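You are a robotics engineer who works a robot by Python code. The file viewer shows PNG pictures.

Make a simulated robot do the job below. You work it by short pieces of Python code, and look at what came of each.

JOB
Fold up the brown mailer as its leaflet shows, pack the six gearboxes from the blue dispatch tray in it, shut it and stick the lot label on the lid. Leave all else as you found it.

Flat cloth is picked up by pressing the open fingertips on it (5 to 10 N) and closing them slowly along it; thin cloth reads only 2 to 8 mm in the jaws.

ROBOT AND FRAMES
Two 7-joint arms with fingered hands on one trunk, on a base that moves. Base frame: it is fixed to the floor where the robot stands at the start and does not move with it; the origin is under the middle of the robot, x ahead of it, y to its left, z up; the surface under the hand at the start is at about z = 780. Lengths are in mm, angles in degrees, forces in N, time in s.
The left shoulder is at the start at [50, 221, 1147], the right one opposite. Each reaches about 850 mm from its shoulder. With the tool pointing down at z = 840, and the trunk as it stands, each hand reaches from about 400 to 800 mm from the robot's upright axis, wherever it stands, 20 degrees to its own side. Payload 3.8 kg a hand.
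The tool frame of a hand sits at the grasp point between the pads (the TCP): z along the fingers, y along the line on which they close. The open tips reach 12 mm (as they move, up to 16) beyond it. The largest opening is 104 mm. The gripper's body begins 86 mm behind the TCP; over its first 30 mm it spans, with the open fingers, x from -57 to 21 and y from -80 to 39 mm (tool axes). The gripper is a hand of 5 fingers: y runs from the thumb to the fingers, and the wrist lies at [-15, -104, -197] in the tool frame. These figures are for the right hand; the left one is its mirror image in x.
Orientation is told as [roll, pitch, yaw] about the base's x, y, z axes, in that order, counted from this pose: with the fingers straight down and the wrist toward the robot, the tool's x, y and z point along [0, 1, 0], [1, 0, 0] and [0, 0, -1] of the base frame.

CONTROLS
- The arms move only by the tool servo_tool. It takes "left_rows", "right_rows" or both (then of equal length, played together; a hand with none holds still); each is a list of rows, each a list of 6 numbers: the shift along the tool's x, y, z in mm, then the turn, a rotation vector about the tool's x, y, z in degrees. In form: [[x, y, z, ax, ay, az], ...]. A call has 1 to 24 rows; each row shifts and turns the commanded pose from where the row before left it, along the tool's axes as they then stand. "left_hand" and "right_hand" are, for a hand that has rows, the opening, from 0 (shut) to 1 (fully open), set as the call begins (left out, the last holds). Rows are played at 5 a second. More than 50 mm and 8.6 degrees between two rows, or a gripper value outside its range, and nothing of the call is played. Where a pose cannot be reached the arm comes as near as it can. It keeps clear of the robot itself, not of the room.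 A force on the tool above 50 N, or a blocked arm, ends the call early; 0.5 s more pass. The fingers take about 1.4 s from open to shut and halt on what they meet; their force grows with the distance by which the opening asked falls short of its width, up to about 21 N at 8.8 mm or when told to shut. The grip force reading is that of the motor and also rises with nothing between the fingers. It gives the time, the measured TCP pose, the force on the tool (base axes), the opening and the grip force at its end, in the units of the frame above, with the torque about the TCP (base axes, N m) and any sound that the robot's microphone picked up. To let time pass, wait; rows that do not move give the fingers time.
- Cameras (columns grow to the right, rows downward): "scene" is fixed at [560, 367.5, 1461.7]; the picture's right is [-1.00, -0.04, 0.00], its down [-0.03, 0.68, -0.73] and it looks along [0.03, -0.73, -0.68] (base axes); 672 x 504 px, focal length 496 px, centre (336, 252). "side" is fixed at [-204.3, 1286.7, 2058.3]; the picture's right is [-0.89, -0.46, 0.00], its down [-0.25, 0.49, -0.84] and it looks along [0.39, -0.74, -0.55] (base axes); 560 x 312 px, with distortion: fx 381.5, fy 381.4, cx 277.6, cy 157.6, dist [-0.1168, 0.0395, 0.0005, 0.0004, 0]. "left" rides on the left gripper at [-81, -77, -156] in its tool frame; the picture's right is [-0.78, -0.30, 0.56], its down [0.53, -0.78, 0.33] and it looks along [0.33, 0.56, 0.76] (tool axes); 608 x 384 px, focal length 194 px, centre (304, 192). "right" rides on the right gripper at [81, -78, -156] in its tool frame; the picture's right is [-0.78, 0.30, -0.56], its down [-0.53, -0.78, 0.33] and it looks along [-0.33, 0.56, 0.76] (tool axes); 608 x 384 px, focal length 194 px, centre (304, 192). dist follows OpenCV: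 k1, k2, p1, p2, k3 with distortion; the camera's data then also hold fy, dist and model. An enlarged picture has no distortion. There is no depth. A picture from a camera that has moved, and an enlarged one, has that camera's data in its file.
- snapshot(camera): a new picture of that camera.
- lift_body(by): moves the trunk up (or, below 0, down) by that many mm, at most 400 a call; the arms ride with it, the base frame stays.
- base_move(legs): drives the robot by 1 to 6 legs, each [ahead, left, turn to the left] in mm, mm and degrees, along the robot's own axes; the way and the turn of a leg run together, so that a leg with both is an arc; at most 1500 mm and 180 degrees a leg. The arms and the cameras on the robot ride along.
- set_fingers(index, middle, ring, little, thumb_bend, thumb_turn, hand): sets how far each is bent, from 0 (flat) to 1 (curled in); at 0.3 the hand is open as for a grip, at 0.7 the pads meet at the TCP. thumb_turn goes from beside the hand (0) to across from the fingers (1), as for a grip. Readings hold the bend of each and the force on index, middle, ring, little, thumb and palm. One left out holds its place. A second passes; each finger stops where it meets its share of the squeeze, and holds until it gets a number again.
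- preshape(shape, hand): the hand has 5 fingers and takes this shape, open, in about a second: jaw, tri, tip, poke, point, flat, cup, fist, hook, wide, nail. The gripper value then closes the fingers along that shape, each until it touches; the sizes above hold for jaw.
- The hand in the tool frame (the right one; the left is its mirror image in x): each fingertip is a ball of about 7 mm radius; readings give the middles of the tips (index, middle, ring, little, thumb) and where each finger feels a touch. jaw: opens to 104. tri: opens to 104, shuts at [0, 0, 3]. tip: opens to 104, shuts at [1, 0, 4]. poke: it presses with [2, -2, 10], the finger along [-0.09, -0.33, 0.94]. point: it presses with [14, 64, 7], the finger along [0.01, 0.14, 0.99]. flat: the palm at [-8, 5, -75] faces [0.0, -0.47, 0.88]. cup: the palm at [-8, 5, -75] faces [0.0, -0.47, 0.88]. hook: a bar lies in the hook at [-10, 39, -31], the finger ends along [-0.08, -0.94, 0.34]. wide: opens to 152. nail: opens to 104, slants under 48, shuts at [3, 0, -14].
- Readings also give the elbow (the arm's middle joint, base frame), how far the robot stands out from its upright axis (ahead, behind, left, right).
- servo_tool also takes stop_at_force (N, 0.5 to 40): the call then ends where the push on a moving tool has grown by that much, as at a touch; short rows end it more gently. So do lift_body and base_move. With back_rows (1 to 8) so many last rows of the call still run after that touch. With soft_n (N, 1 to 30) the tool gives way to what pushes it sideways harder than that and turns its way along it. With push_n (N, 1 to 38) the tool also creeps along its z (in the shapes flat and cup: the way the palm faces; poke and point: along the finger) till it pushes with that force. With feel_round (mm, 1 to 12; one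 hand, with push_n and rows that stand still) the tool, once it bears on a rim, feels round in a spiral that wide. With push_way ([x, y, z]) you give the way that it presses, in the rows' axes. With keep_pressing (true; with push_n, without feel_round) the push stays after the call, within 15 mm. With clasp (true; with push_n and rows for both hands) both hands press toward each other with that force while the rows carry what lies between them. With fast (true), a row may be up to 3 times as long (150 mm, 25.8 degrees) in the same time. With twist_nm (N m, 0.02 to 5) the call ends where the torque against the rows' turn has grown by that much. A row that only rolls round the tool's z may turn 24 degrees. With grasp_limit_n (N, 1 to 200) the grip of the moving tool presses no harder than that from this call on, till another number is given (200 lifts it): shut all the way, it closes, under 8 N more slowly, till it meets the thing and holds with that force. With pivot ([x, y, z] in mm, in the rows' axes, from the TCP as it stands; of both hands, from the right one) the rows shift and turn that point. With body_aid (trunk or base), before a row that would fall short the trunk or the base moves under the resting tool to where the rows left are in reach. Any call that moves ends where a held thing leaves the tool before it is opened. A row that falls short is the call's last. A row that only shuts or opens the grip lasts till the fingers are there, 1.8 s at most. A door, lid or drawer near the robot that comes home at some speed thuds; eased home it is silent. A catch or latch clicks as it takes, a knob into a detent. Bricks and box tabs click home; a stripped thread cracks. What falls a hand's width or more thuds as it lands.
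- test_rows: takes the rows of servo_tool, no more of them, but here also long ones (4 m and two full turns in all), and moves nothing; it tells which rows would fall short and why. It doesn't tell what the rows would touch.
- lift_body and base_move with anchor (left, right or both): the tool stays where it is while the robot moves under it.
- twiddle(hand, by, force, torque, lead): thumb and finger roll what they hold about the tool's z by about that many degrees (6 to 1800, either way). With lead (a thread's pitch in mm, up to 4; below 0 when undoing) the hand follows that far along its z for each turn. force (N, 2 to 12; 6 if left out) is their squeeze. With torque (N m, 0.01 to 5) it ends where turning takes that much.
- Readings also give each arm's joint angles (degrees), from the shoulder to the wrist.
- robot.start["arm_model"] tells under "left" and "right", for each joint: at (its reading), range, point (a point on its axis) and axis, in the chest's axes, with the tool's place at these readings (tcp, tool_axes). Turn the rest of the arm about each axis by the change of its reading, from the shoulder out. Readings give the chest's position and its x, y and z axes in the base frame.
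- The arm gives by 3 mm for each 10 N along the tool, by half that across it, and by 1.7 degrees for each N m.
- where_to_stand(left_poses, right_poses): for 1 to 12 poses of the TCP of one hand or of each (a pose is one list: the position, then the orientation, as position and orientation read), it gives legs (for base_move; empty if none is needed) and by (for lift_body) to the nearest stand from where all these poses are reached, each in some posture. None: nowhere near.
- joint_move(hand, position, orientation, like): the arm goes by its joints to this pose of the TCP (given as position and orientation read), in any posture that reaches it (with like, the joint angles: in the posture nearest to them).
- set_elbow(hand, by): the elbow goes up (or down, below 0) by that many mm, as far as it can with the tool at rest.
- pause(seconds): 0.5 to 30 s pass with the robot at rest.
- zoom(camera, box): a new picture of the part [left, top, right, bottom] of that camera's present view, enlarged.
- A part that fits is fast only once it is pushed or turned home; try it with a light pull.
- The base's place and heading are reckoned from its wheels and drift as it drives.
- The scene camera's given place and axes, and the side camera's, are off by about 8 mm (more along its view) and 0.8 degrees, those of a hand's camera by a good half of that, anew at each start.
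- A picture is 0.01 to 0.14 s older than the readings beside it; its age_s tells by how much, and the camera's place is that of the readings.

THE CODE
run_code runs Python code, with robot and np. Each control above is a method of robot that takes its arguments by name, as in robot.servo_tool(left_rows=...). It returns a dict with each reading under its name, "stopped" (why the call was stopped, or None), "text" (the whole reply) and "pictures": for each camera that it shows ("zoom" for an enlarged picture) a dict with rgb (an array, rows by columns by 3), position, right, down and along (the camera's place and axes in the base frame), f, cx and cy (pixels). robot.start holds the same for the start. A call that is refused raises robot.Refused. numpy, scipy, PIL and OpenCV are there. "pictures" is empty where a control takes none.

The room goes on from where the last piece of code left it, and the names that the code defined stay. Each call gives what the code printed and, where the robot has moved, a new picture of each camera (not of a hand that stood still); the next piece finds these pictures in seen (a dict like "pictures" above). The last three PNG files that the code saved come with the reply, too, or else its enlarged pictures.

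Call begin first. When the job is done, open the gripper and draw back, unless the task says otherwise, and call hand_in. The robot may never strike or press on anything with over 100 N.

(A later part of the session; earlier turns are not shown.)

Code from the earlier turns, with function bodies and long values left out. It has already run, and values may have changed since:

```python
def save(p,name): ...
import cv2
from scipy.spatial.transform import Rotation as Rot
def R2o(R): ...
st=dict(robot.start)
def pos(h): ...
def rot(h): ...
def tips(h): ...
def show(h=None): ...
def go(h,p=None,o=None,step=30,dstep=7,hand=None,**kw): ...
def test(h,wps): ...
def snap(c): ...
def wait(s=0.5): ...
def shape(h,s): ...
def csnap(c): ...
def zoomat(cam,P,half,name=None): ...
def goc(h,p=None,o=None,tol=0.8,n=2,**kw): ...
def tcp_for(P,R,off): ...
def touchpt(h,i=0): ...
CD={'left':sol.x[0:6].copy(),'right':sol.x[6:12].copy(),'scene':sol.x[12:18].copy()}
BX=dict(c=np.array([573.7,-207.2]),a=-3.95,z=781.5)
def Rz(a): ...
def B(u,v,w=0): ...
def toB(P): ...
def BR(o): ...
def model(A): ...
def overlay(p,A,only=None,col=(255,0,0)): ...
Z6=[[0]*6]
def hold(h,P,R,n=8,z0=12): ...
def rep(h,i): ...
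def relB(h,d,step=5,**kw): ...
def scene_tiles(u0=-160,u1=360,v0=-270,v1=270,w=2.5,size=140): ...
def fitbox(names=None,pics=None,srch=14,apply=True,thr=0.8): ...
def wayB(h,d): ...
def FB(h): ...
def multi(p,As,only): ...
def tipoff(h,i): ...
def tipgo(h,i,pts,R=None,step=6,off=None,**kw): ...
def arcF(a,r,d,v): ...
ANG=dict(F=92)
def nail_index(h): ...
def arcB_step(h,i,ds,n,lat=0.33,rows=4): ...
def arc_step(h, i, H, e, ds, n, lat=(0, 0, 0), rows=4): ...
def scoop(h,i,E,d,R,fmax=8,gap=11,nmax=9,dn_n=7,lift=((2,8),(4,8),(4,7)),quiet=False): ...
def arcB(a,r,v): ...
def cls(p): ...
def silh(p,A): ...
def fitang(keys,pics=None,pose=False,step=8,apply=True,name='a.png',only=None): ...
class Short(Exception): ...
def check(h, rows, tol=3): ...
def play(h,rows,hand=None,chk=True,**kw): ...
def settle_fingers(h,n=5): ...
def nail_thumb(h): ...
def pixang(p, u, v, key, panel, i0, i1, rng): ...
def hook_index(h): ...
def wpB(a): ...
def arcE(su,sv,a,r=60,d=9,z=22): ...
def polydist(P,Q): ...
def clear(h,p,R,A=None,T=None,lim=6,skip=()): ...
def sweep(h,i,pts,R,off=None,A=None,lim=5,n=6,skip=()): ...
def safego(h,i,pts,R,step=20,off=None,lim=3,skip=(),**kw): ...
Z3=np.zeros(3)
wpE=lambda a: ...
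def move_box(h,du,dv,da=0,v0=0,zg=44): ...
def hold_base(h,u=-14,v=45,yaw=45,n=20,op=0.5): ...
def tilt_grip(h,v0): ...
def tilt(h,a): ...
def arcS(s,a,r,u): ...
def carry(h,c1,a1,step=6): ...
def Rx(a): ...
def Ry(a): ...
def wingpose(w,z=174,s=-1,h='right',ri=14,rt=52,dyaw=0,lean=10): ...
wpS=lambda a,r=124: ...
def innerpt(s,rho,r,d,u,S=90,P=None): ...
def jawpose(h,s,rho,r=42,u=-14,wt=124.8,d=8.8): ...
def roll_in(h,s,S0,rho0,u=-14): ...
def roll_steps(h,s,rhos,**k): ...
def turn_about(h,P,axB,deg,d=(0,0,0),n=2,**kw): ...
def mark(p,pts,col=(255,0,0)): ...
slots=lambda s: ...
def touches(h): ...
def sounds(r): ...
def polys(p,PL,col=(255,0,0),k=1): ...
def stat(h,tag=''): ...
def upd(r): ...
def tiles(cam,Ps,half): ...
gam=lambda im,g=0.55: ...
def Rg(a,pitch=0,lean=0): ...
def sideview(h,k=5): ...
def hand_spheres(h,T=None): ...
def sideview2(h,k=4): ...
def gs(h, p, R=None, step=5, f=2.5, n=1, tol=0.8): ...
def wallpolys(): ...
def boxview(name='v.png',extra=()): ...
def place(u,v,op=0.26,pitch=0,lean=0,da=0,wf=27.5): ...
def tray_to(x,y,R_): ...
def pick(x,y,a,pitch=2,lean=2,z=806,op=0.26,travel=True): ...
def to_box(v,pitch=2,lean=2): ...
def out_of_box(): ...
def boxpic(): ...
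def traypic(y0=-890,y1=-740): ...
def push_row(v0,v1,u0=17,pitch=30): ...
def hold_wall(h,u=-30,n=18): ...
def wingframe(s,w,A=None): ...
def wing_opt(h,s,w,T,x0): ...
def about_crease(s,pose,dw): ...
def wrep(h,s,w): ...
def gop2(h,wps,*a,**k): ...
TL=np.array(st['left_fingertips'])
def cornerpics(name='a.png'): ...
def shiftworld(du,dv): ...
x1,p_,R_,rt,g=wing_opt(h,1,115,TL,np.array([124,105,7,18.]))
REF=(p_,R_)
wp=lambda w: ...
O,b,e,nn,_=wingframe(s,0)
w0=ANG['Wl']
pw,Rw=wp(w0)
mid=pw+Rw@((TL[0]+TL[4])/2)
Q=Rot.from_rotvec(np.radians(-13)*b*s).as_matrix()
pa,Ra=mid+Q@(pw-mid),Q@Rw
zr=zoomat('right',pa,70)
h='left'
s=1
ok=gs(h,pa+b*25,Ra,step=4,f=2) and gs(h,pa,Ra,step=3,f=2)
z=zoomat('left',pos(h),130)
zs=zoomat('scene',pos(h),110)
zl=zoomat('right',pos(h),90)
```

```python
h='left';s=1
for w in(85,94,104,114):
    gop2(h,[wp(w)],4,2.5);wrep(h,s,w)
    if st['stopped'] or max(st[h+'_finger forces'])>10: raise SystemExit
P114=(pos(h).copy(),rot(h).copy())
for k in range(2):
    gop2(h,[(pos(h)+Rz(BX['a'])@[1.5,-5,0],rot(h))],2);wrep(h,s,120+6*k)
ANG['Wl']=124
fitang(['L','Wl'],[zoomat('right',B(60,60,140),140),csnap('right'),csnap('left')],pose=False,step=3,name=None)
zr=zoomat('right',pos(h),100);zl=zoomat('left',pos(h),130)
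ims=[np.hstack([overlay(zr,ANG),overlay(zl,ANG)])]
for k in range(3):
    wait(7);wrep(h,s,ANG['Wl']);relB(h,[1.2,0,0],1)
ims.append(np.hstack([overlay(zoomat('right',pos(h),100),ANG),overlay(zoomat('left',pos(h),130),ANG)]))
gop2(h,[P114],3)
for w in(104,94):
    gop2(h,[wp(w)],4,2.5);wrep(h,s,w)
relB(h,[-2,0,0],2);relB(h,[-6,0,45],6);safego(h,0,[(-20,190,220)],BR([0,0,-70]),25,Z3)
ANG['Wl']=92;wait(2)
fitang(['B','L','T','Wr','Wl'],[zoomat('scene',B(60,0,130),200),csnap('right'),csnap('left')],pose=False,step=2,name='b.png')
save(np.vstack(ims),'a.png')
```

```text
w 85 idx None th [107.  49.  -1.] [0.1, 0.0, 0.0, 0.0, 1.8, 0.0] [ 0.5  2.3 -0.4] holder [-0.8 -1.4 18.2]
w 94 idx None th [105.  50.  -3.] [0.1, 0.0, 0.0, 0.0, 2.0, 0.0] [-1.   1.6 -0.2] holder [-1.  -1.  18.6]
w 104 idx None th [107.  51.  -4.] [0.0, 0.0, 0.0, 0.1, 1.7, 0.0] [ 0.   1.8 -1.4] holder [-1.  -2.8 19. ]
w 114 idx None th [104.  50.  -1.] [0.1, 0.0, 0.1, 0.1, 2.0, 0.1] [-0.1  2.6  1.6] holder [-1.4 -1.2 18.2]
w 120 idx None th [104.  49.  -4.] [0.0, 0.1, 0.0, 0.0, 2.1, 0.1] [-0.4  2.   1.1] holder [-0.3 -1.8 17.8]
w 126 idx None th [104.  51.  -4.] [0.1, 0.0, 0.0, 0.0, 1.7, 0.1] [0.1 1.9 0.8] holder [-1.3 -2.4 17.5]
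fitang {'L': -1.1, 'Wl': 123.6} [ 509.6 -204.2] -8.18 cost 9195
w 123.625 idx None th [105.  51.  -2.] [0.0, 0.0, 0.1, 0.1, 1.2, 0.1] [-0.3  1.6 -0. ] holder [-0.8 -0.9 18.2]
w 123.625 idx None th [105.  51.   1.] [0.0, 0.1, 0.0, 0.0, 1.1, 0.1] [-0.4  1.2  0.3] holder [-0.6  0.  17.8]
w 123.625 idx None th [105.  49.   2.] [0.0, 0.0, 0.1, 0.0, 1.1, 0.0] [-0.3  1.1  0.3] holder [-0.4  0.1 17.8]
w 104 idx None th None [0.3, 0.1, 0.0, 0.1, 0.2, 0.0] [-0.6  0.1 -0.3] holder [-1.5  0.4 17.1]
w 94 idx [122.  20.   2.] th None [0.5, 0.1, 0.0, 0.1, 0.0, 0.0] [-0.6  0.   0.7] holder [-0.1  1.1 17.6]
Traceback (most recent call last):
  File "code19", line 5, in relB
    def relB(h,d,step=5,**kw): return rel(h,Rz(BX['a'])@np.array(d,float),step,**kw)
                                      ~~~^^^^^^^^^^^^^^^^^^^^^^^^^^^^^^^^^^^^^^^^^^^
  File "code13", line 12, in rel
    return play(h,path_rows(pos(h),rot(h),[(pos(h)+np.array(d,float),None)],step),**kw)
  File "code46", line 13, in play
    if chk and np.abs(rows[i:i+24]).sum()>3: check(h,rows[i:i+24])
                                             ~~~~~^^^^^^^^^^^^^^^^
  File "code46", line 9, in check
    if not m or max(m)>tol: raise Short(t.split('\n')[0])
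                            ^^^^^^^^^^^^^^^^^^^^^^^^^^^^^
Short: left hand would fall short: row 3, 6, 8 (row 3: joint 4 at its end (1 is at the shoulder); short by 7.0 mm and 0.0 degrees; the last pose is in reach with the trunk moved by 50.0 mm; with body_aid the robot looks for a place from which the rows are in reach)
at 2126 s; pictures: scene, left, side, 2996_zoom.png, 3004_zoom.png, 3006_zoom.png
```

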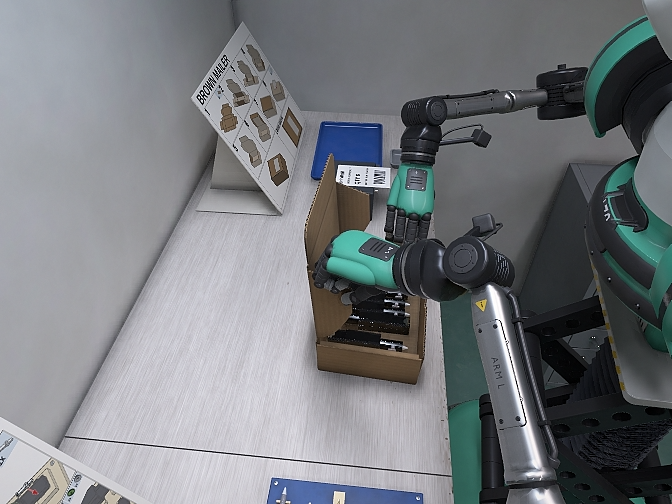

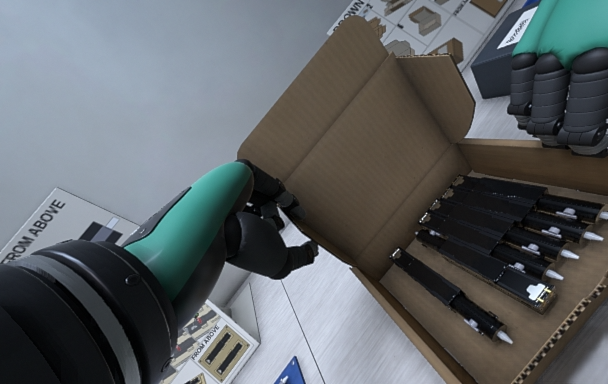

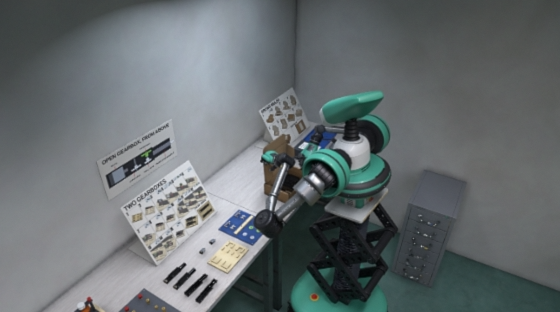

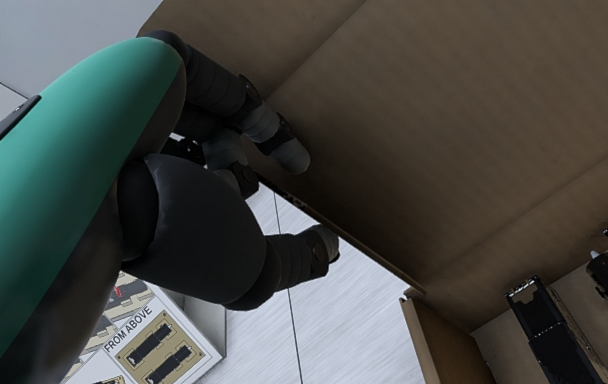

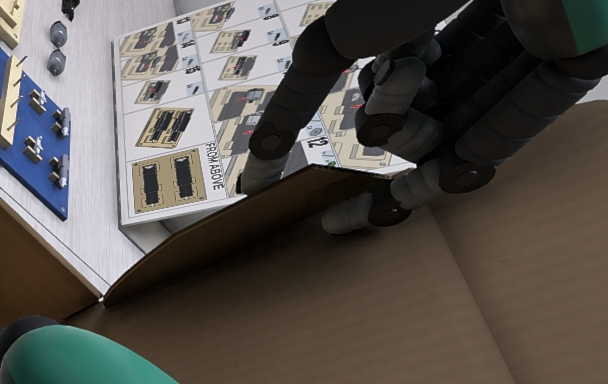

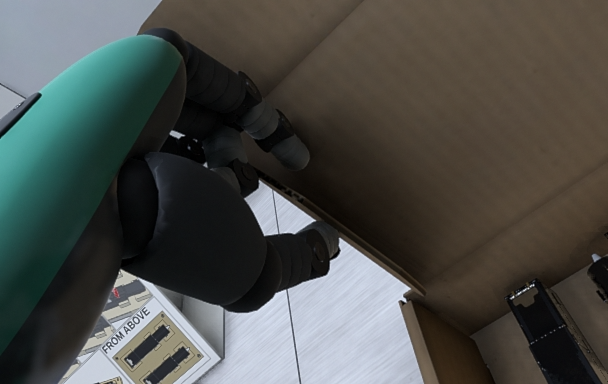

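```python
h='left';ANG['Wl']=97
I=toB(tips(h)[0]);R1=Rz(-18)@rot(h);R2_=Rz(-40)@rot(h)
pts=[(tuple(I+[-1,-3,0]),Rz(-8)@rot(h)),(tuple(I+[-3,-3,32]),R1),(tuple(I+[-8,40,45]),R2_),(tuple(I+[-30,100,30]),BR([0,0,-80]))]
print(sweep(h,0,pts,None,lim=2))
print(test(h,[(tcp_for(B(*q),R_,tipoff(h,0)),R_) for q,R_ in pts]))
```

```text
[([52.0, 103.0, 184.0], 'index_tip/Wl:0'), ([52.0, 103.0, 184.0], 'index_tip/Wl:1'), ([52.0, 103.0, 184.0], 'index_tip/Wl:2')]
every row is in reach
left fingertips at the last pose, as now bent (base frame): [[575.0, -17.0, 999.0], [583.0, 7.0, 1050.0], [599.0, 10.0, 1059.0], [610.0, 12.0, 1065.0], [574.0, 22.0, 1000.0]]
at 2126 s; pictures: scene, side
```

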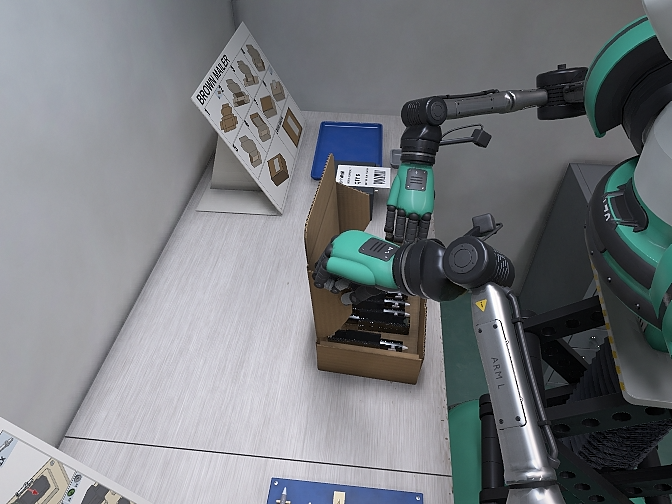

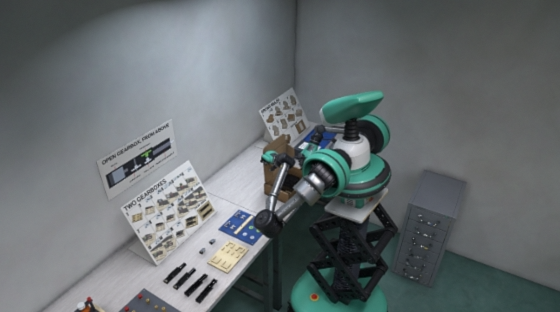

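```python
h='left'
tipgo(h,0,pts[:2],None,5);tipgo(h,0,pts[2:],None,15);wait(2)
fitang(['B','L','T','Wr','Wl'],[zoomat('scene',B(60,0,130),200),csnap('right'),csnap('left')],pose=False,step=2,name='b.png')
save(np.hstack([overlay(zoomat('left',B(55,105,140),110),ANG),overlay(zoomat('right',B(55,105,140),110),ANG)]),'a.png');show()
```

```text
gop left err 4.4 None
fitang {'B': 87.9, 'L': -2.2, 'T': 2.2, 'Wr': 93.7, 'Wl': 96.7} [ 509.6 -204.2] -8.18 cost 12776
L p [573.    0.1 999.9] o [ -0.1  -0.2 -87.8] F [ 0.1 -0.3  0. ] w 25.2 ff [0.1, 0.1, 0.1, 0.0, 0.0, 0.0] t 2132.4 
R p [ 439.9 -327.8  858.2] o [-0.3 -1.  81.7] F [-0.5  0.6 18.2] w 32.1 ff [0.0, 17.8, 0.0, 0.0, 0.0, 0.0] t 2132.4
at 2132 s; pictures: scene, left, side, b.png, a.png
```

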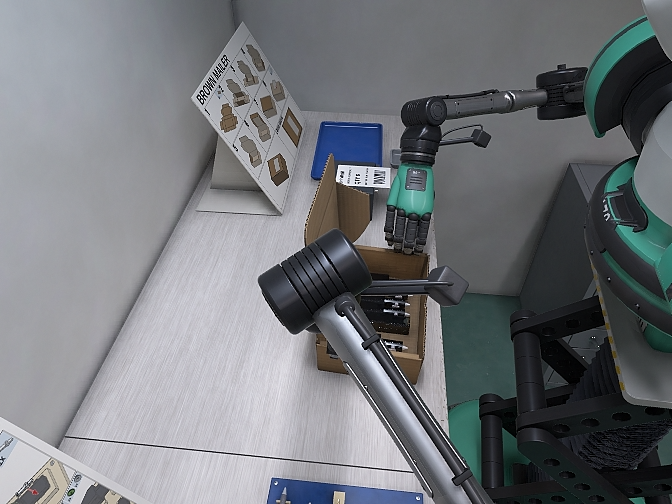

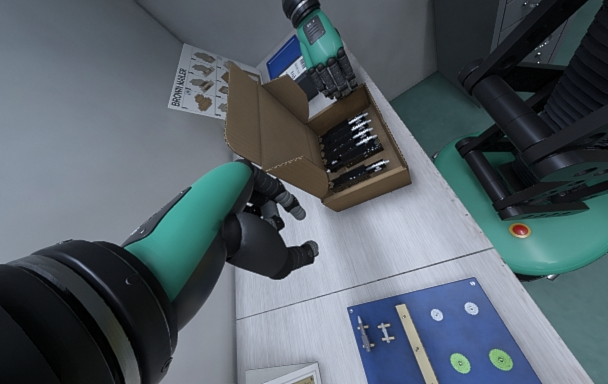

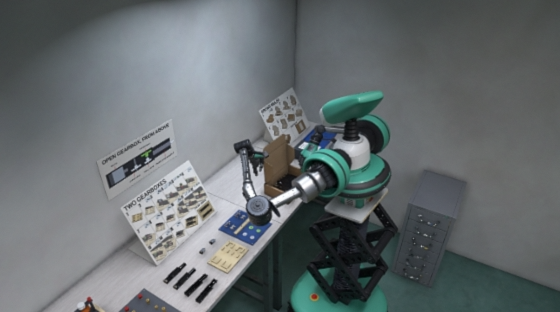

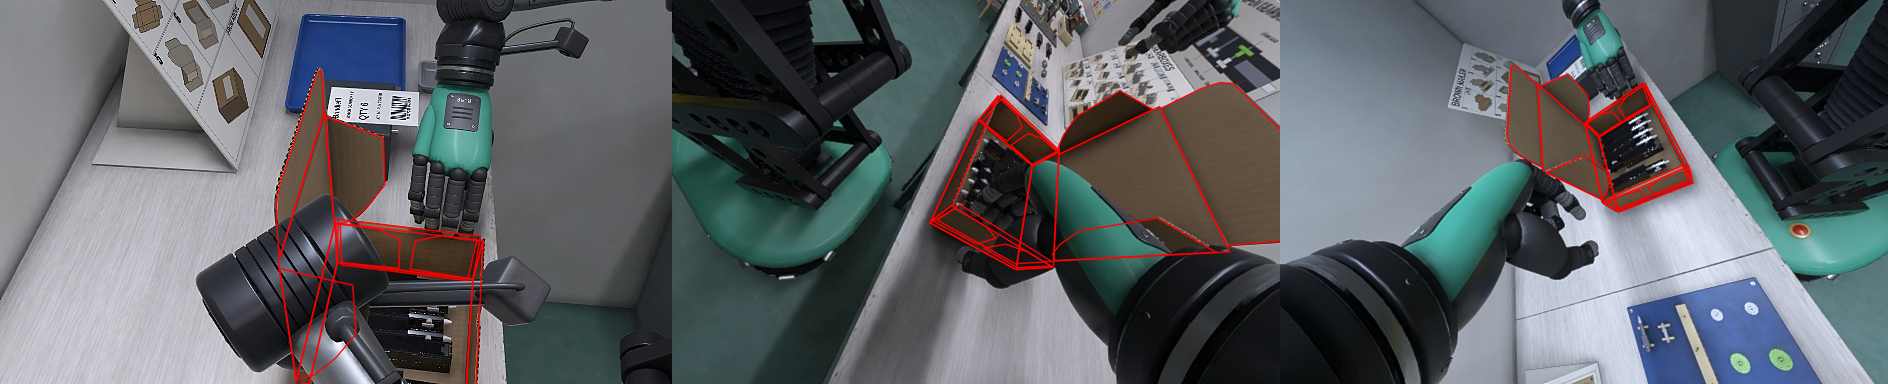

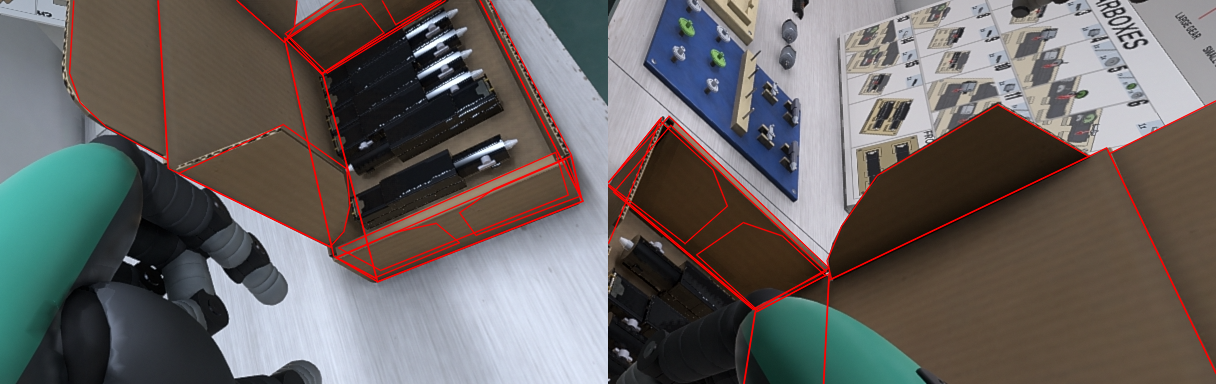

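```python
h='left'
def tuckframe(t,A=None):
    A=dict(ANG if A is None else A);A['T']=t;P=model(A)['T']
    O=(P[0]+P[-1])/2;b=(P[-1]-P[0])/200;e=P[1]-P[0];e/=np.linalg.norm(e);nn=np.cross(e,b)
    return O,b,e,nn,A
print([np.round(q,2) for q in tuckframe(0)[1:4]],toB(tuckframe(0)[0]))
def tuck_pose(t,T,bi,bt,phi,r_i,A=None):
    O,b,e,nn,A=tuckframe(t,A);D=np.linalg.norm(T[0]-T[4])
    I=O+b*bi+e*r_i+nn*8.7;dn=18;rt=r_i+np.sqrt(max(1,D*D-dn*dn-(bi-bt)**2));Tt=O+b*bt+e*rt-nn*9.3
    a1=(I-Tt)/np.linalg.norm(I-Tt);a2=-b-a1*(-b@a1);a2/=np.linalg.norm(a2)
    t1=(T[0]-T[4])/D;t2=np.array([0,0,1.])-t1*t1[2];t2/=np.linalg.norm(t2)
    R_=Rot.from_rotvec(np.radians(phi)*a1).as_matrix()@np.c_[a1,a2,np.cross(a1,a2)]@np.c_[t1,t2,np.cross(t1,t2)].T
    return I-R_@T[0],R_,rt
play(h,Z6*3,hand=0.24);TL=np.array(st['left_fingertips']);print(TL)
for par in [(89,80,0,14),(89,80,10,14),(89,80,-10,14),(89,72,0,16),(89,72,10,16),(89,72,-10,16),(89,84,0,14)]:
    print(par)
    for t in(0,45,65,80):
        p_,R_,rt=tuck_pose(t,TL,*par);print('   ',t,'rt %.0f'%rt,clear(h,p_,R_,dict(ANG,T=t),lim=4),'wrist',np.round(p_+R_@[15,-104,-197]))
```

```text
[array([0.1, 1. , 0. ]), array([ 0.1, -0. ,  1. ]), array([-1. ,  0.1,  0.1])] [ 90.9   0.  215.5]
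[[ -0.8  19.4   4. ]
 [  8.5  -3.8 -47.7]
 [ 24.4  -7.  -56.4]
 [ 35.7  -9.1 -62.1]
 [  0.5 -19.7   3.9]]
(89, 80, 0, 14)
    0 rt 48 index/L:4 index/T:1 index_tip/T:0 thumb_tip/T:-0 wrist [ 708.   26. 1157.]
    45 rt 48 index/L:4 index/T:1 index_tip/T:0 thumb_tip/T:-0 index/Wl:2 index_tip/Wl:2 wrist [ 573.   45. 1161.]
    65 rt 48 index/L:3 index_tip/L:3 index/T:1 index_tip/T:-0 thumb_tip/T:-0 index/Wl:-3 index_tip/Wl:-3 wrist [ 521.   53. 1130.]
    80 rt 48 index/L:1 index_tip/L:1 index/T:1 index_tip/T:-0 thumb_tip/T:-0 index/Wl:-6 index_tip/Wl:-6 wrist [ 491.   57. 1095.]
(89, 80, 10, 14)
    0 rt 48 index/L:1 index_tip/L:2 index/T:-1 index_tip/T:-1 thumb_tip/T:-0 wrist [ 737.   21. 1138.]
    45 rt 48 index/L:1 index_tip/L:2 index/T:-1 index_tip/T:-1 thumb_tip/T:-0 index/Wl:1 index_tip/Wl:2 wrist [ 607.   39. 1169.]
    65 rt 48 index/L:0 index_tip/L:1 index/T:-1 index_tip/T:-1 thumb_tip/T:-0 index/Wl:-2 index_tip/Wl:-2 wrist [ 550.   47. 1148.]
    80 rt 48 index/L:-1 index_tip/L:-0 index/T:-1 index_tip/T:-1 thumb_tip/T:-0 index/Wl:-5 index_tip/Wl:-5 wrist [ 514.   52. 1121.]
(89, 80, -10, 14)
    0 rt 48 index/T:3 index_tip/T:0 thumb_tip/T:-0 wrist [ 677.   25. 1175.]
    45 rt 48 index/T:3 index_tip/T:0 thumb_tip/T:-0 index/Wl:2 index_tip/Wl:2 wrist [ 539.   45. 1153.]
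    65 rt 48 index/T:3 index_tip/T:-0 thumb_tip/T:-0 index/Wl:-4 index_tip/Wl:-4 wrist [ 492.   52. 1110.]
    80 rt 48 index/L:3 index_tip/L:3 index/T:3 index_tip/T:-0 thumb_tip/T:-0 index/Wl:-7 index_tip/Wl:-7 wrist [ 468.   55. 1069.]
(89, 72, 0, 16)
    0 rt 46 index/T:0 index_tip/T:-0 thumb_tip/T:-0 wrist [ 727.  -17. 1182.]
    45 rt 46 index/T:0 index_tip/T:-0 thumb_tip/T:-0 wrist [ 568.    5. 1196.]
    65 rt 46 index/T:0 index_tip/T:-0 thumb_tip/T:-0 index/Wl:2 index_tip/Wl:2 wrist [ 504.   15. 1163.]
    80 rt 46 index/T:0 index_tip/T:-0 thumb_tip/T:-0 index/Wl:-3 index_tip/Wl:-2 wrist [ 465.   20. 1124.]
(89, 72, 10, 16)
    0 rt 46 index/T:-2 index_tip/T:-2 thumb_tip/T:-0 wrist [ 755.  -22. 1161.]
    45 rt 46 index/T:-2 index_tip/T:-2 thumb_tip/T:-0 wrist [ 602.   -0. 1202.]
    65 rt 46 index/T:-2 index_tip/T:-2 thumb_tip/T:-0 index/Wl:2 index_tip/Wl:2 wrist [ 534.    9. 1180.]
    80 rt 46 index/T:-2 index_tip/T:-2 thumb_tip/T:-0 index/Wl:-2 index_tip/Wl:-2 wrist [ 490.   16. 1148.]
(89, 72, -10, 16)
    0 rt 46 index/T:2 index_tip/T:0 thumb_tip/T:-0 wrist [ 697.  -18. 1200.]
    45 rt 46 index/T:2 index_tip/T:0 thumb_tip/T:-0 wrist [ 534.    6. 1188.]
    65 rt 46 index/T:2 index_tip/T:-0 thumb_tip/T:-0 index/Wl:1 index_tip/Wl:1 wrist [ 474.   14. 1143.]
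    80 rt 46 index/T:2 index_tip/T:-0 thumb_tip/T:-0 index/Wl:-4 index_tip/Wl:-4 wrist [ 442.   19. 1098.]
(89, 84, 0, 14)
    0 rt 48 index/L:3 index_tip/L:4 index/T:2 index_tip/T:0 thumb_tip/T:-0 wrist [ 699.   44. 1143.]
    45 rt 48 index/L:3 index_tip/L:4 index/T:2 index_tip/T:0 thumb_tip/T:-0 index/Wl:0 index_tip/Wl:0 wrist [ 578.   61. 1143.]
    65 rt 48 index/L:2 index_tip/L:2 index/T:2 index_tip/T:-0 thumb_tip/T:-0 index/Wl:-4 index_tip/Wl:-4 wrist [ 532.   68. 1113.]
    80 rt 48 index/L:-0 index_tip/L:0 index/T:2 index_tip/T:-0 thumb_tip/T:-0 index/Wl:-7 index_tip/Wl:-7 wrist [ 505.   71. 1082.]
at 2133 s; pictures: scene, side
```

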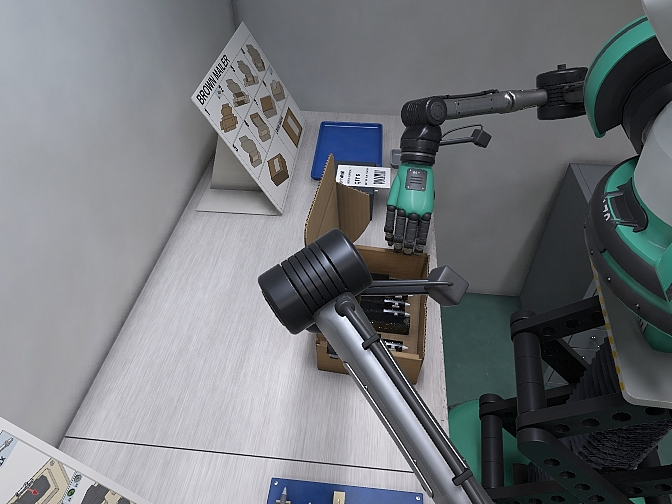

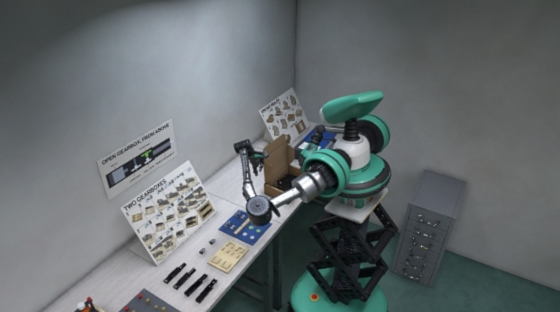

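```python
h='left';PAR=(88,72,-10,16)
tp=lambda t:tuck_pose(t,TL,*PAR)[:2]
O,b,e,nn,_=tuckframe(0);t0=ANG['T']
pw,Rw=tp(t0);mid=pw+Rw@((TL[0]+TL[4])/2);Q=Rot.from_rotvec(np.radians(14)*b).as_matrix()
pa,Ra=mid+Q@(pw-mid),Q@Rw
for dz in(70,50,30,15,0): print(dz,clear(h,pa+b*dz,Ra,lim=5))
print(R2o(Ra),toB(pa));print(test(h,[(pa+b*70,Ra),(pa,Ra)]+[tp(t) for t in(25,50,75)]))
print(sweep(h,0,[(60,200,250),tuple(toB(pa+b*70))],Ra,Z3))
```

```text
70 
50 
30 thumb_tip/T:4
15 index_tip/T:4 thumb_tip/T:3
0 index_tip/T:4 thumb_tip/T:3
[ 59.4  37.3 141.2] [ 92.8  83.6 248.5]
left hand would fall short: row 1, 2, 3, 4, 5 (row 1: joint 6, 7 at its end (1 is at the shoulder); short by 12.0 mm and 23.0 degrees; another posture of the arm reaches the last pose; with body_aid the robot looks for a place from which the rows are in reach)
left fingertips at the last pose, as now bent (base frame): [[596.0, -127.0, 994.0], [561.0, -86.0, 1015.0], [546.0, -80.0, 1008.0], [535.0, -76.0, 1003.0], [571.0, -138.0, 1022.0]]
[]
at 2133 s; pictures: scene, side
```

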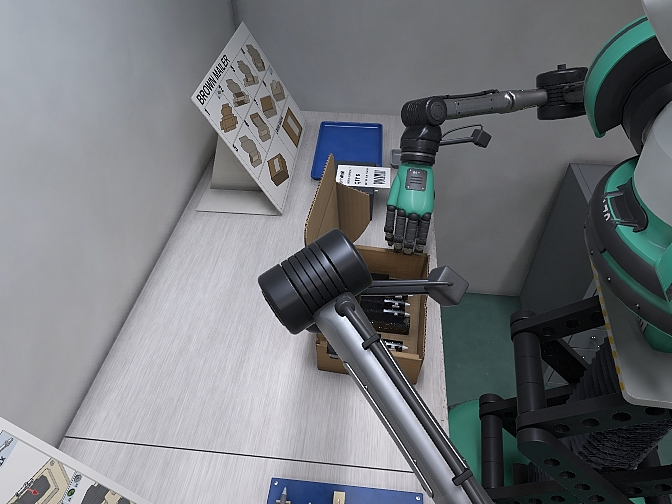

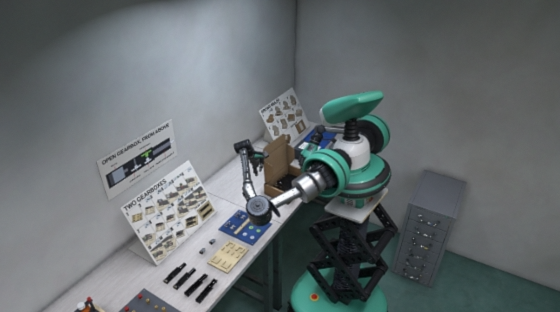

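```python
h='left'
def tuck_pose2(t,T,bi,bt,phi,r_t,A=None):
    O,b,e,nn,A=tuckframe(t,A);D=np.linalg.norm(T[0]-T[4])
    Tt=O+b*bt+e*r_t+nn*9.3;dn=18;ri=r_t+np.sqrt(max(1,D*D-dn*dn-(bi-bt)**2));I=O+b*bi+e*ri-nn*8.7
    a1=(I-Tt)/np.linalg.norm(I-Tt);a2=-b-a1*(-b@a1);a2/=np.linalg.norm(a2)
    t1=(T[0]-T[4])/D;t2=np.array([0,0,1.])-t1*t1[2];t2/=np.linalg.norm(t2)
    R_=Rot.from_rotvec(np.radians(phi)*a1).as_matrix()@np.c_[a1,a2,np.cross(a1,a2)]@np.c_[t1,t2,np.cross(t1,t2)].T
    return I-R_@T[0],R_,ri
for par in [(72,88,0,16),(72,88,10,16),(72,88,-10,16),(68,88,0,19),(80,88,0,14),(80,88,-10,14)]:
    print(par)
    for t in(0,45,65):
        p_,R_,rt=tuck_pose2(t,TL,*par);print('   ',t,'r %.0f'%rt,clear(h,p_,R_,dict(ANG,T=t),lim=4),'wrist',np.round(p_+R_@[15,-104,-197]),R2o(R_))
    print(test(h,[tuck_pose2(t,TL,*par)[:2] for t in(-12,25,50,75)]).split('\n')[0])
```

```text
(72, 88, 0, 16)
    0 r 47 index_tip/T:-0 thumb_tip/T:-0 wrist [ 647.   85. 1009.] [-60.5 -47.1 -44.8]
    45 r 47 index_tip/T:-0 thumb_tip/T:-0 wrist [ 636.   87. 1008.] [  20.6  -64.7 -116.2]
    65 r 47 index_tip/T:0 thumb_tip/T:-0 thumb/Wl:1 thumb_tip/Wl:0 wrist [ 633.   87. 1005.] [  53.8  -53.6 -145. ]
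every row is in reach
(72, 88, 10, 16)
    0 r 47 index/T:3 index_tip/T:-0 thumb_tip/T:-0 wrist [ 618.   88. 1029.] [-50.8 -47.3 -44.5]
    45 r 47 index/T:3 index_tip/T:-0 thumb_tip/T:-0 wrist [ 602.   91. 1001.] [  31.   -65.  -116.6]
    65 r 47 index/T:3 index_tip/T:0 thumb_tip/T:-0 thumb/Wl:-0 thumb_tip/Wl:-0 wrist [603.  91. 987.] [  64.2  -53.7 -145.5]
every row is in reach
(72, 88, -10, 16)
    0 r 47 index_tip/T:-0 thumb/T:3 thumb_tip/T:-0 wrist [673.  77. 988.] [-70.2 -47.  -45.3]
    45 r 47 index_tip/T:-0 thumb/T:3 thumb_tip/T:-0 wrist [ 670.   77. 1012.] [  10.4  -64.4 -115.9]
    65 r 47 index_tip/T:0 thumb/T:3 thumb_tip/T:-0 thumb/Wl:1 thumb_tip/Wl:1 wrist [ 663.   78. 1021.] [  43.5  -53.4 -144.6]
every row is in reach
(68, 88, 0, 19)
    0 r 47 index_tip/T:-0 thumb/T:4 thumb_tip/T:-0 wrist [ 662.   81. 1032.] [-56.6 -42.1 -51.4]
    45 r 47 index_tip/T:-0 thumb/T:4 thumb_tip/T:-0 wrist [ 631.   86. 1035.] [  13.   -58.9 -108.4]
    65 r 47 index_tip/T:0 thumb/T:4 thumb_tip/T:-0 thumb_tip/Wl:4 wrist [ 618.   87. 1028.] [  45.   -50.6 -134.8]
every row is in reach
(80, 88, 0, 14)
    0 r 48 index_tip/T:-0 thumb_tip/T:-0 wrist [622.  85. 968.] [-73.1 -54.  -28.3]
    45 r 48 index_tip/T:-0 thumb_tip/T:-0 thumb/Wl:0 thumb_tip/Wl:1 wrist [647.  81. 961.] [  43.5  -74.2 -140.2]
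    65 r 48 index_tip/T:0 thumb_tip/T:-0 thumb/Wl:-4 thumb_tip/Wl:-4 wrist [658.  79. 965.] [  71.6  -57.4 -166.2]
every row is in reach
(80, 88, -10, 14)
    0 r 48 index_tip/T:-0 thumb/T:4 thumb_tip/T:-0 wrist [649.  76. 949.] [-82.7 -53.9 -28.8]
    45 r 48 thumb/L:4 index_tip/T:-0 thumb/T:4 thumb_tip/T:-0 thumb/Wl:0 thumb_tip/Wl:0 wrist [680.  71. 968.] [  32.7  -74.  -139.3]
    65 r 48 thumb/L:2 thumb_tip/L:3 index_tip/T:0 thumb/T:4 thumb_tip/T:-0 thumb/Wl:-4 thumb_tip/Wl:-4 wrist [687.  70. 983.] [  61.1  -57.3 -165.6]
every row is in reach
at 2133 s; pictures: scene, side
```

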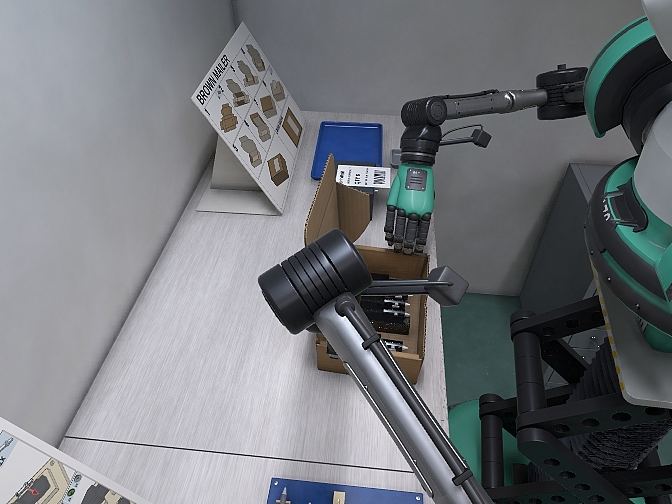

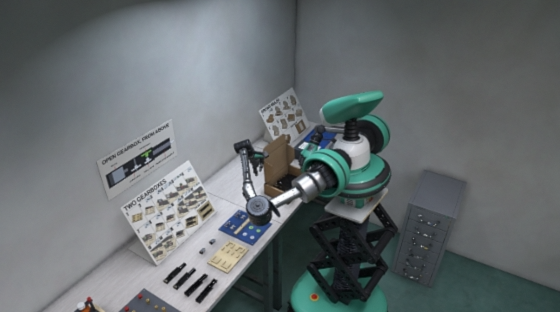

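```python
h='left';PAR=(68,87,0,18.5)
tp=lambda t:tuck_pose2(t,TL,*PAR)[:2]
O,b,e,nn,_=tuckframe(0);t0=ANG['T']
pw,Rw=tp(t0);mid=pw+Rw@((TL[0]+TL[4])/2);Q=Rot.from_rotvec(np.radians(-15)*b).as_matrix()
Q2=Rot.from_rotvec(np.radians(15)*b).as_matrix()
for QQ in(Q,Q2): print([clear(h,mid+QQ@(pw-mid)+b*dz,QQ@Rw,lim=5) for dz in(50,30,15,0)])
best=Q2 if 'T:-' in clear(h,mid+Q@(pw-mid),Q@Rw,lim=5) else Q
pa,Ra=mid+best@(pw-mid),best@Rw
safego(h,0,[(70,210,240),tuple(toB(pa+b*75))],Ra,20,Z3)
goc(h,pa+b*50,Ra,n=2,step=8);show(h);print(st['left_elbow'],toB(tips(h))[[0,4]])
z=zoomat('left',pa,110);zs=zoomat('scene',pa,70)
save(np.hstack([overlay(z,ANG),overlay(zs,ANG)[:384]]),'a.png')
```

```text
['', 'index_tip/T:-3', 'index/T:2 index_tip/T:-4 thumb_tip/T:-4', 'index/T:-0 index_tip/T:-4 thumb/T:1 thumb_tip/T:-4']
['', 'index_tip/T:4', 'index_tip/T:4 thumb_tip/T:3', 'index_tip/T:4 thumb_tip/T:3']
L p [ 620.1  -87.4 1029.8] o [-67.2 -33.3 -43.5] F [ 0.1 -0.2 -0.3] w 25.2 ff [0.1, 0.1, 0.0, 0.0, 0.0, 0.1] t 2138.8 
[370.4, 272.2, 982.2] [[104.1 118.4 259.8]
 [ 78.3 137.4 237.3]]
at 2139 s; pictures: scene, left, side, a.png
```

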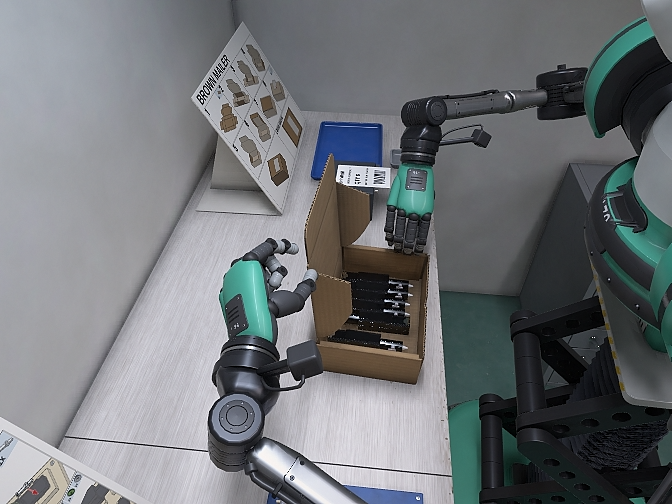

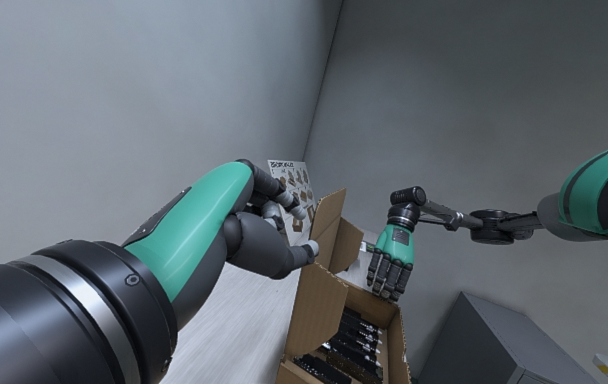

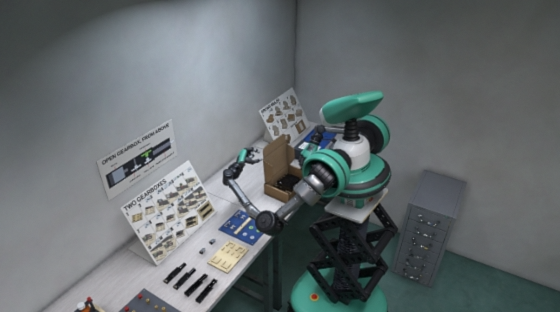

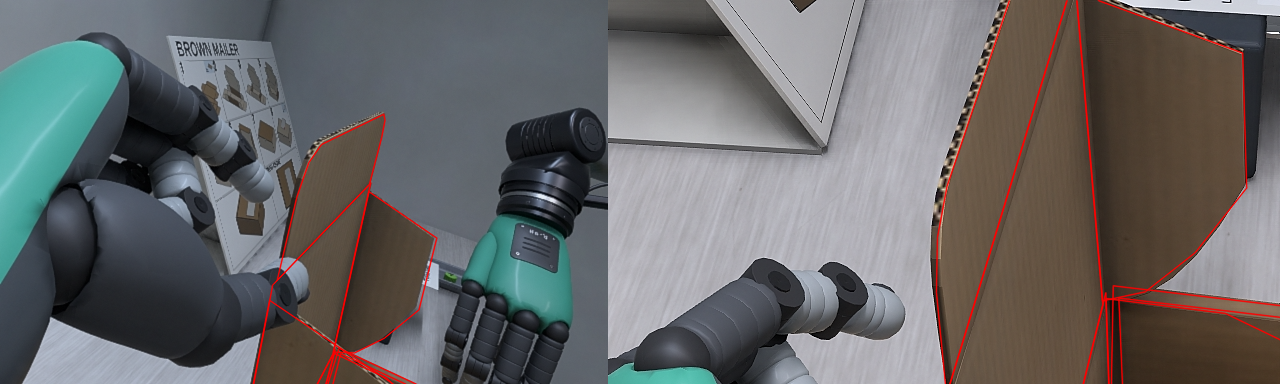

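```python
h='left'
def trep(h,t):
    O,b,e,nn,_=tuckframe(t);out=[]
    for i in(0,4):
        q=touchpt(h,i);out.append(None if q is None else np.round([(q-O)@b,(q-O)@e,(q-O)@nn]))
    print('t',t,'idx',out[0],'th',out[1],st[h+'_finger forces'],np.round(FB(h),1),'holder',np.round(FB('left' if h=='right' else 'right'),1))
ok=gs(h,pa+b*25,Ra,step=4,f=2) and gs(h,pa,Ra,step=3,f=2);print(ok)
if ok:
    go(h,*tp(4));trep(h,4)
    for t in(18,32,46,58):
        gop2(h,[tp(t-6),tp(t)],6,3);trep(h,t)
        if st['stopped'] or max(st[h+'_finger forces'])>14: break
A1=dict(ANG,T=t)
z=zoomat('left',pos(h),130);zs=zoomat('scene',pos(h),90);zl=zoomat('right',pos(h),100)
save(np.hstack([overlay(z,A1),overlay(zl,A1)]),'a.png');save(overlay(zs,A1),'b.png')
```

```text
True
t 4 idx None th None [0.2, 0.1, 0.0, 0.0, 0.1, 0.1] [-0.1 -0.   0.4] holder [-0.2 -0.4 16.9]
t 18 idx [66. 49. -5.] th [93. 17.  5.] [2.6, 0.0, 0.0, 0.1, 3.1, 0.1] [-0.1 -1.3 -0.4] holder [-1.1  0.8 18.2]
t 32 idx [66. 50. -7.] th [95. 21.  4.] [7.0, 0.0, 0.0, 0.0, 7.6, 0.0] [-1.1 -3.3  4.4] holder [ 0.4  0.3 17. ]
t 46 idx [67. 51. -4.] th [94. 20.  3.] [7.9, 0.1, 0.1, 0.1, 6.4, 0.0] [-1.  -4.1  6. ] holder [ 0.5  0.3 17.5]
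t 58 idx [69. 47. -6.] th [95. 17.  1.] [6.4, 0.0, 0.0, 0.0, 3.0, 0.0] [-0.8 -1.4  5.6] holder [ 1.8 -0.4 16.8]
at 2152 s; pictures: scene, left, side, a.png, b.png
```

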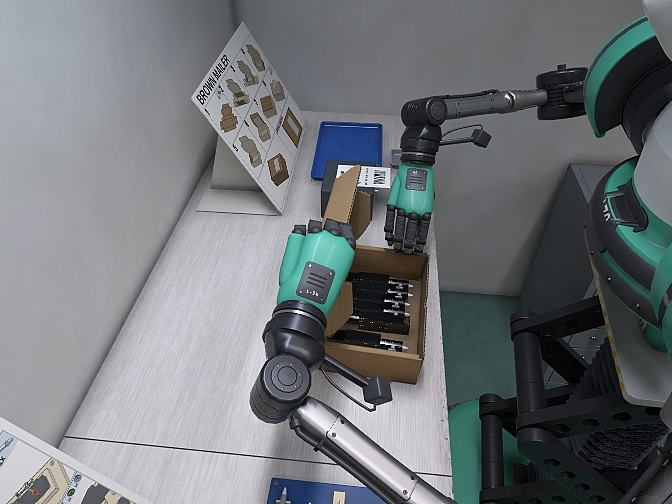

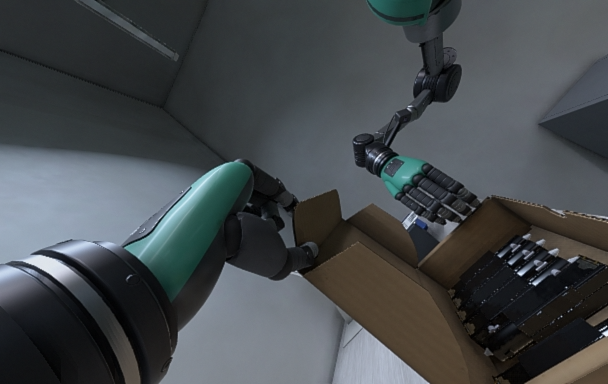

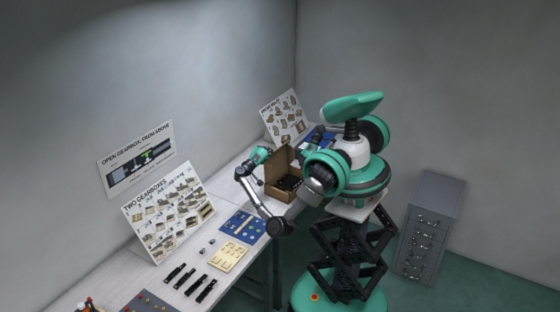

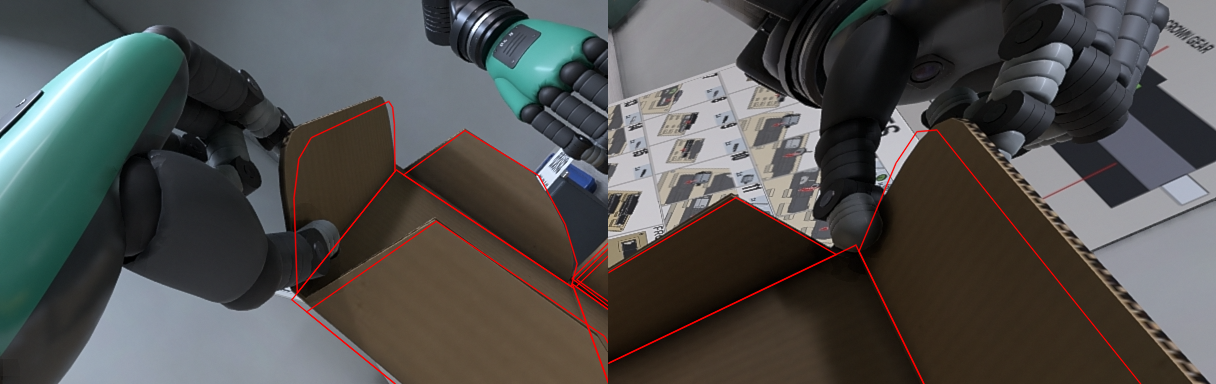

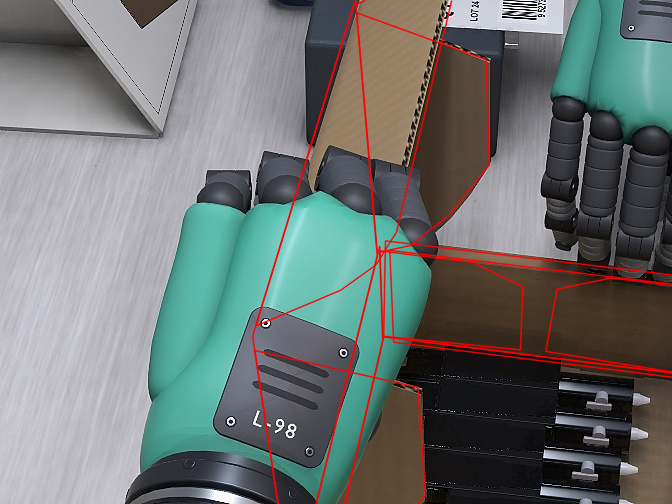

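```python
h='left'
for t in(65,71,77):
    gop2(h,[tp(t)],5,2.5);trep(h,t)
    if st['stopped'] or max(st[h+'_finger forces'])>14: break
A0=dict(ANG);ANG['T']=t-7
fitang(['L','T'],[zoomat('scene',B(60,-40,200),140),zoomat('right',B(60,40,200),150),zoomat('left',B(60,40,200),150)],pose=False,step=3,name=None)
z=zoomat('left',pos(h),130);zl=zoomat('right',pos(h),100)
save(np.hstack([overlay(z,ANG),overlay(zl,ANG)]),'a.png');print(toB(tips(h))[[0,4]],st['left_touch'])
```

```text
t 65 idx [68. 47. -5.] th [94. 18.  2.] [6.0, 0.0, 0.0, 0.0, 1.3, 0.0] [-1.6 -1.   6.8] holder [ 0.1  0.  16.6]
t 71 idx [70. 48. -4.] th [97. 18.  7.] [5.8, 0.1, 0.0, 0.0, 1.6, 0.1] [-1.7 -0.8  6.8] holder [ 0.7  0.3 17.3]
t 77 idx [69. 48. -4.] th [99. 17. 11.] [6.4, 0.0, 0.0, 0.0, 8.9, 0.1] [-1.5  1.5  7.5] holder [ 2.   0.1 17. ]
fitang {'L': 1.2, 'T': 65.1} [ 509.6 -204.2] -8.18 cost 14175
[[ 49.6  68.1 237.7]
 [ 68.7  88.4 213. ]] [[-5.0, 17.3, 4.1], None, None, None, [-0.1, -26.8, -5.6]]
at 2155 s; pictures: scene, left, side, a.png
```

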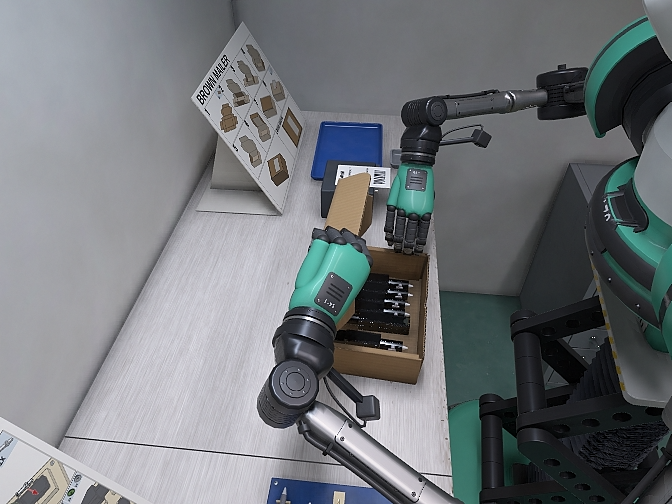

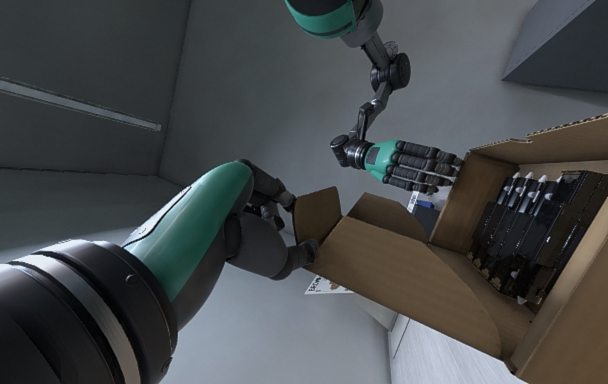

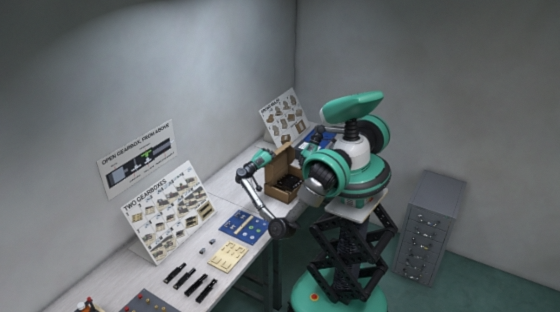

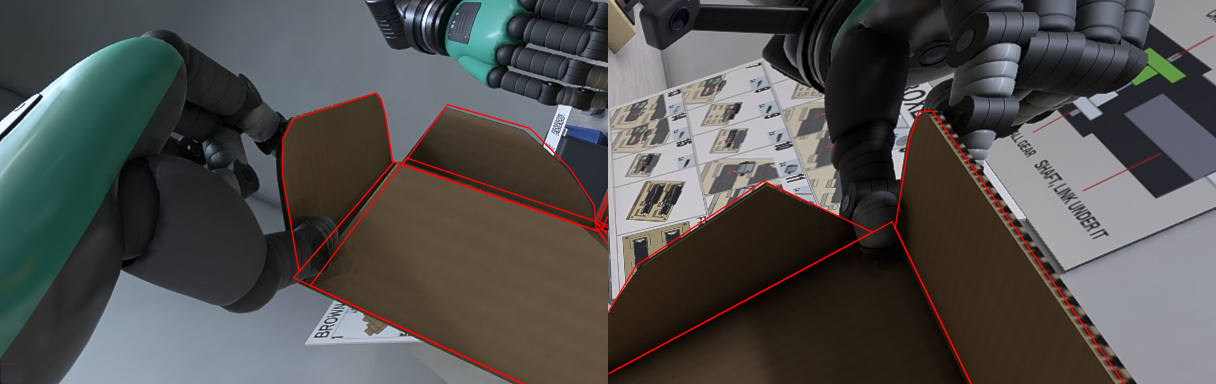

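```python
h='left';ANG['L']=A0['L']
gop2(h,[tp(73)],4,2);trep(h,73);wait(25);trep(h,73)
for t in(64,55,47,41):
    gop2(h,[tp(t)],5,2.5);trep(h,t)
    if st[h+'_finger forces'][0]<0.3: break
O,b,e,nn,_=tuckframe(t)
pw,Rw=pos(h),rot(h);mid=pw+Rw@((TL[0]+TL[4])/2);Q2=Rot.from_rotvec(np.radians(7)*b).as_matrix()
gop2(h,[(mid+Q2@(pw-mid),Q2@Rw)],3,2);trep(h,t)
gop2(h,[(pos(h)+b*60,rot(h))],5);wait(1.5)
ANG['T']=t
fitang(['L','T'],[zoomat('scene',B(60,-40,200),140),zoomat('right',B(60,40,200),150),zoomat('left',B(60,40,200),150)],pose=False,step=3,name='a.png')
```

```text
t 73 idx [69. 46. -5.] th [98. 16.  7.] [4.6, 0.1, 0.0, 0.0, 5.7, 0.0] [-1.5  1.9  5.1] holder [ 0.2 -0.4 16.7]
t 73 idx [68. 48. -6.] th [99. 15.  8.] [4.0, 0.0, 0.1, 0.1, 5.9, 0.0] [-0.9  1.3  5.3] holder [ 0.4  0.1 17.4]
t 64 idx [68. 46. -2.] th [102.  13.  16.] [1.9, 0.1, 0.1, 0.0, 1.8, 0.1] [-0.4  0.   3.2] holder [ 0.4  0.3 18.4]
t 55 idx None th [95. 15.  4.] [0.2, 0.1, 0.1, 0.1, 1.4, 0.1] [ 0.3 -0.4 -1.5] holder [-1.1 -0.3 17.3]
t 55 idx None th None [0.1, 0.1, 0.0, 0.0, 0.1, 0.0] [-0.  -1.1  0.3] holder [-0.2 -1.  16.8]
fitang {'L': 0.8, 'T': 44.0} [ 509.6 -204.2] -8.18 cost 14438
at 2190 s; pictures: scene, left, side, a.png
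```

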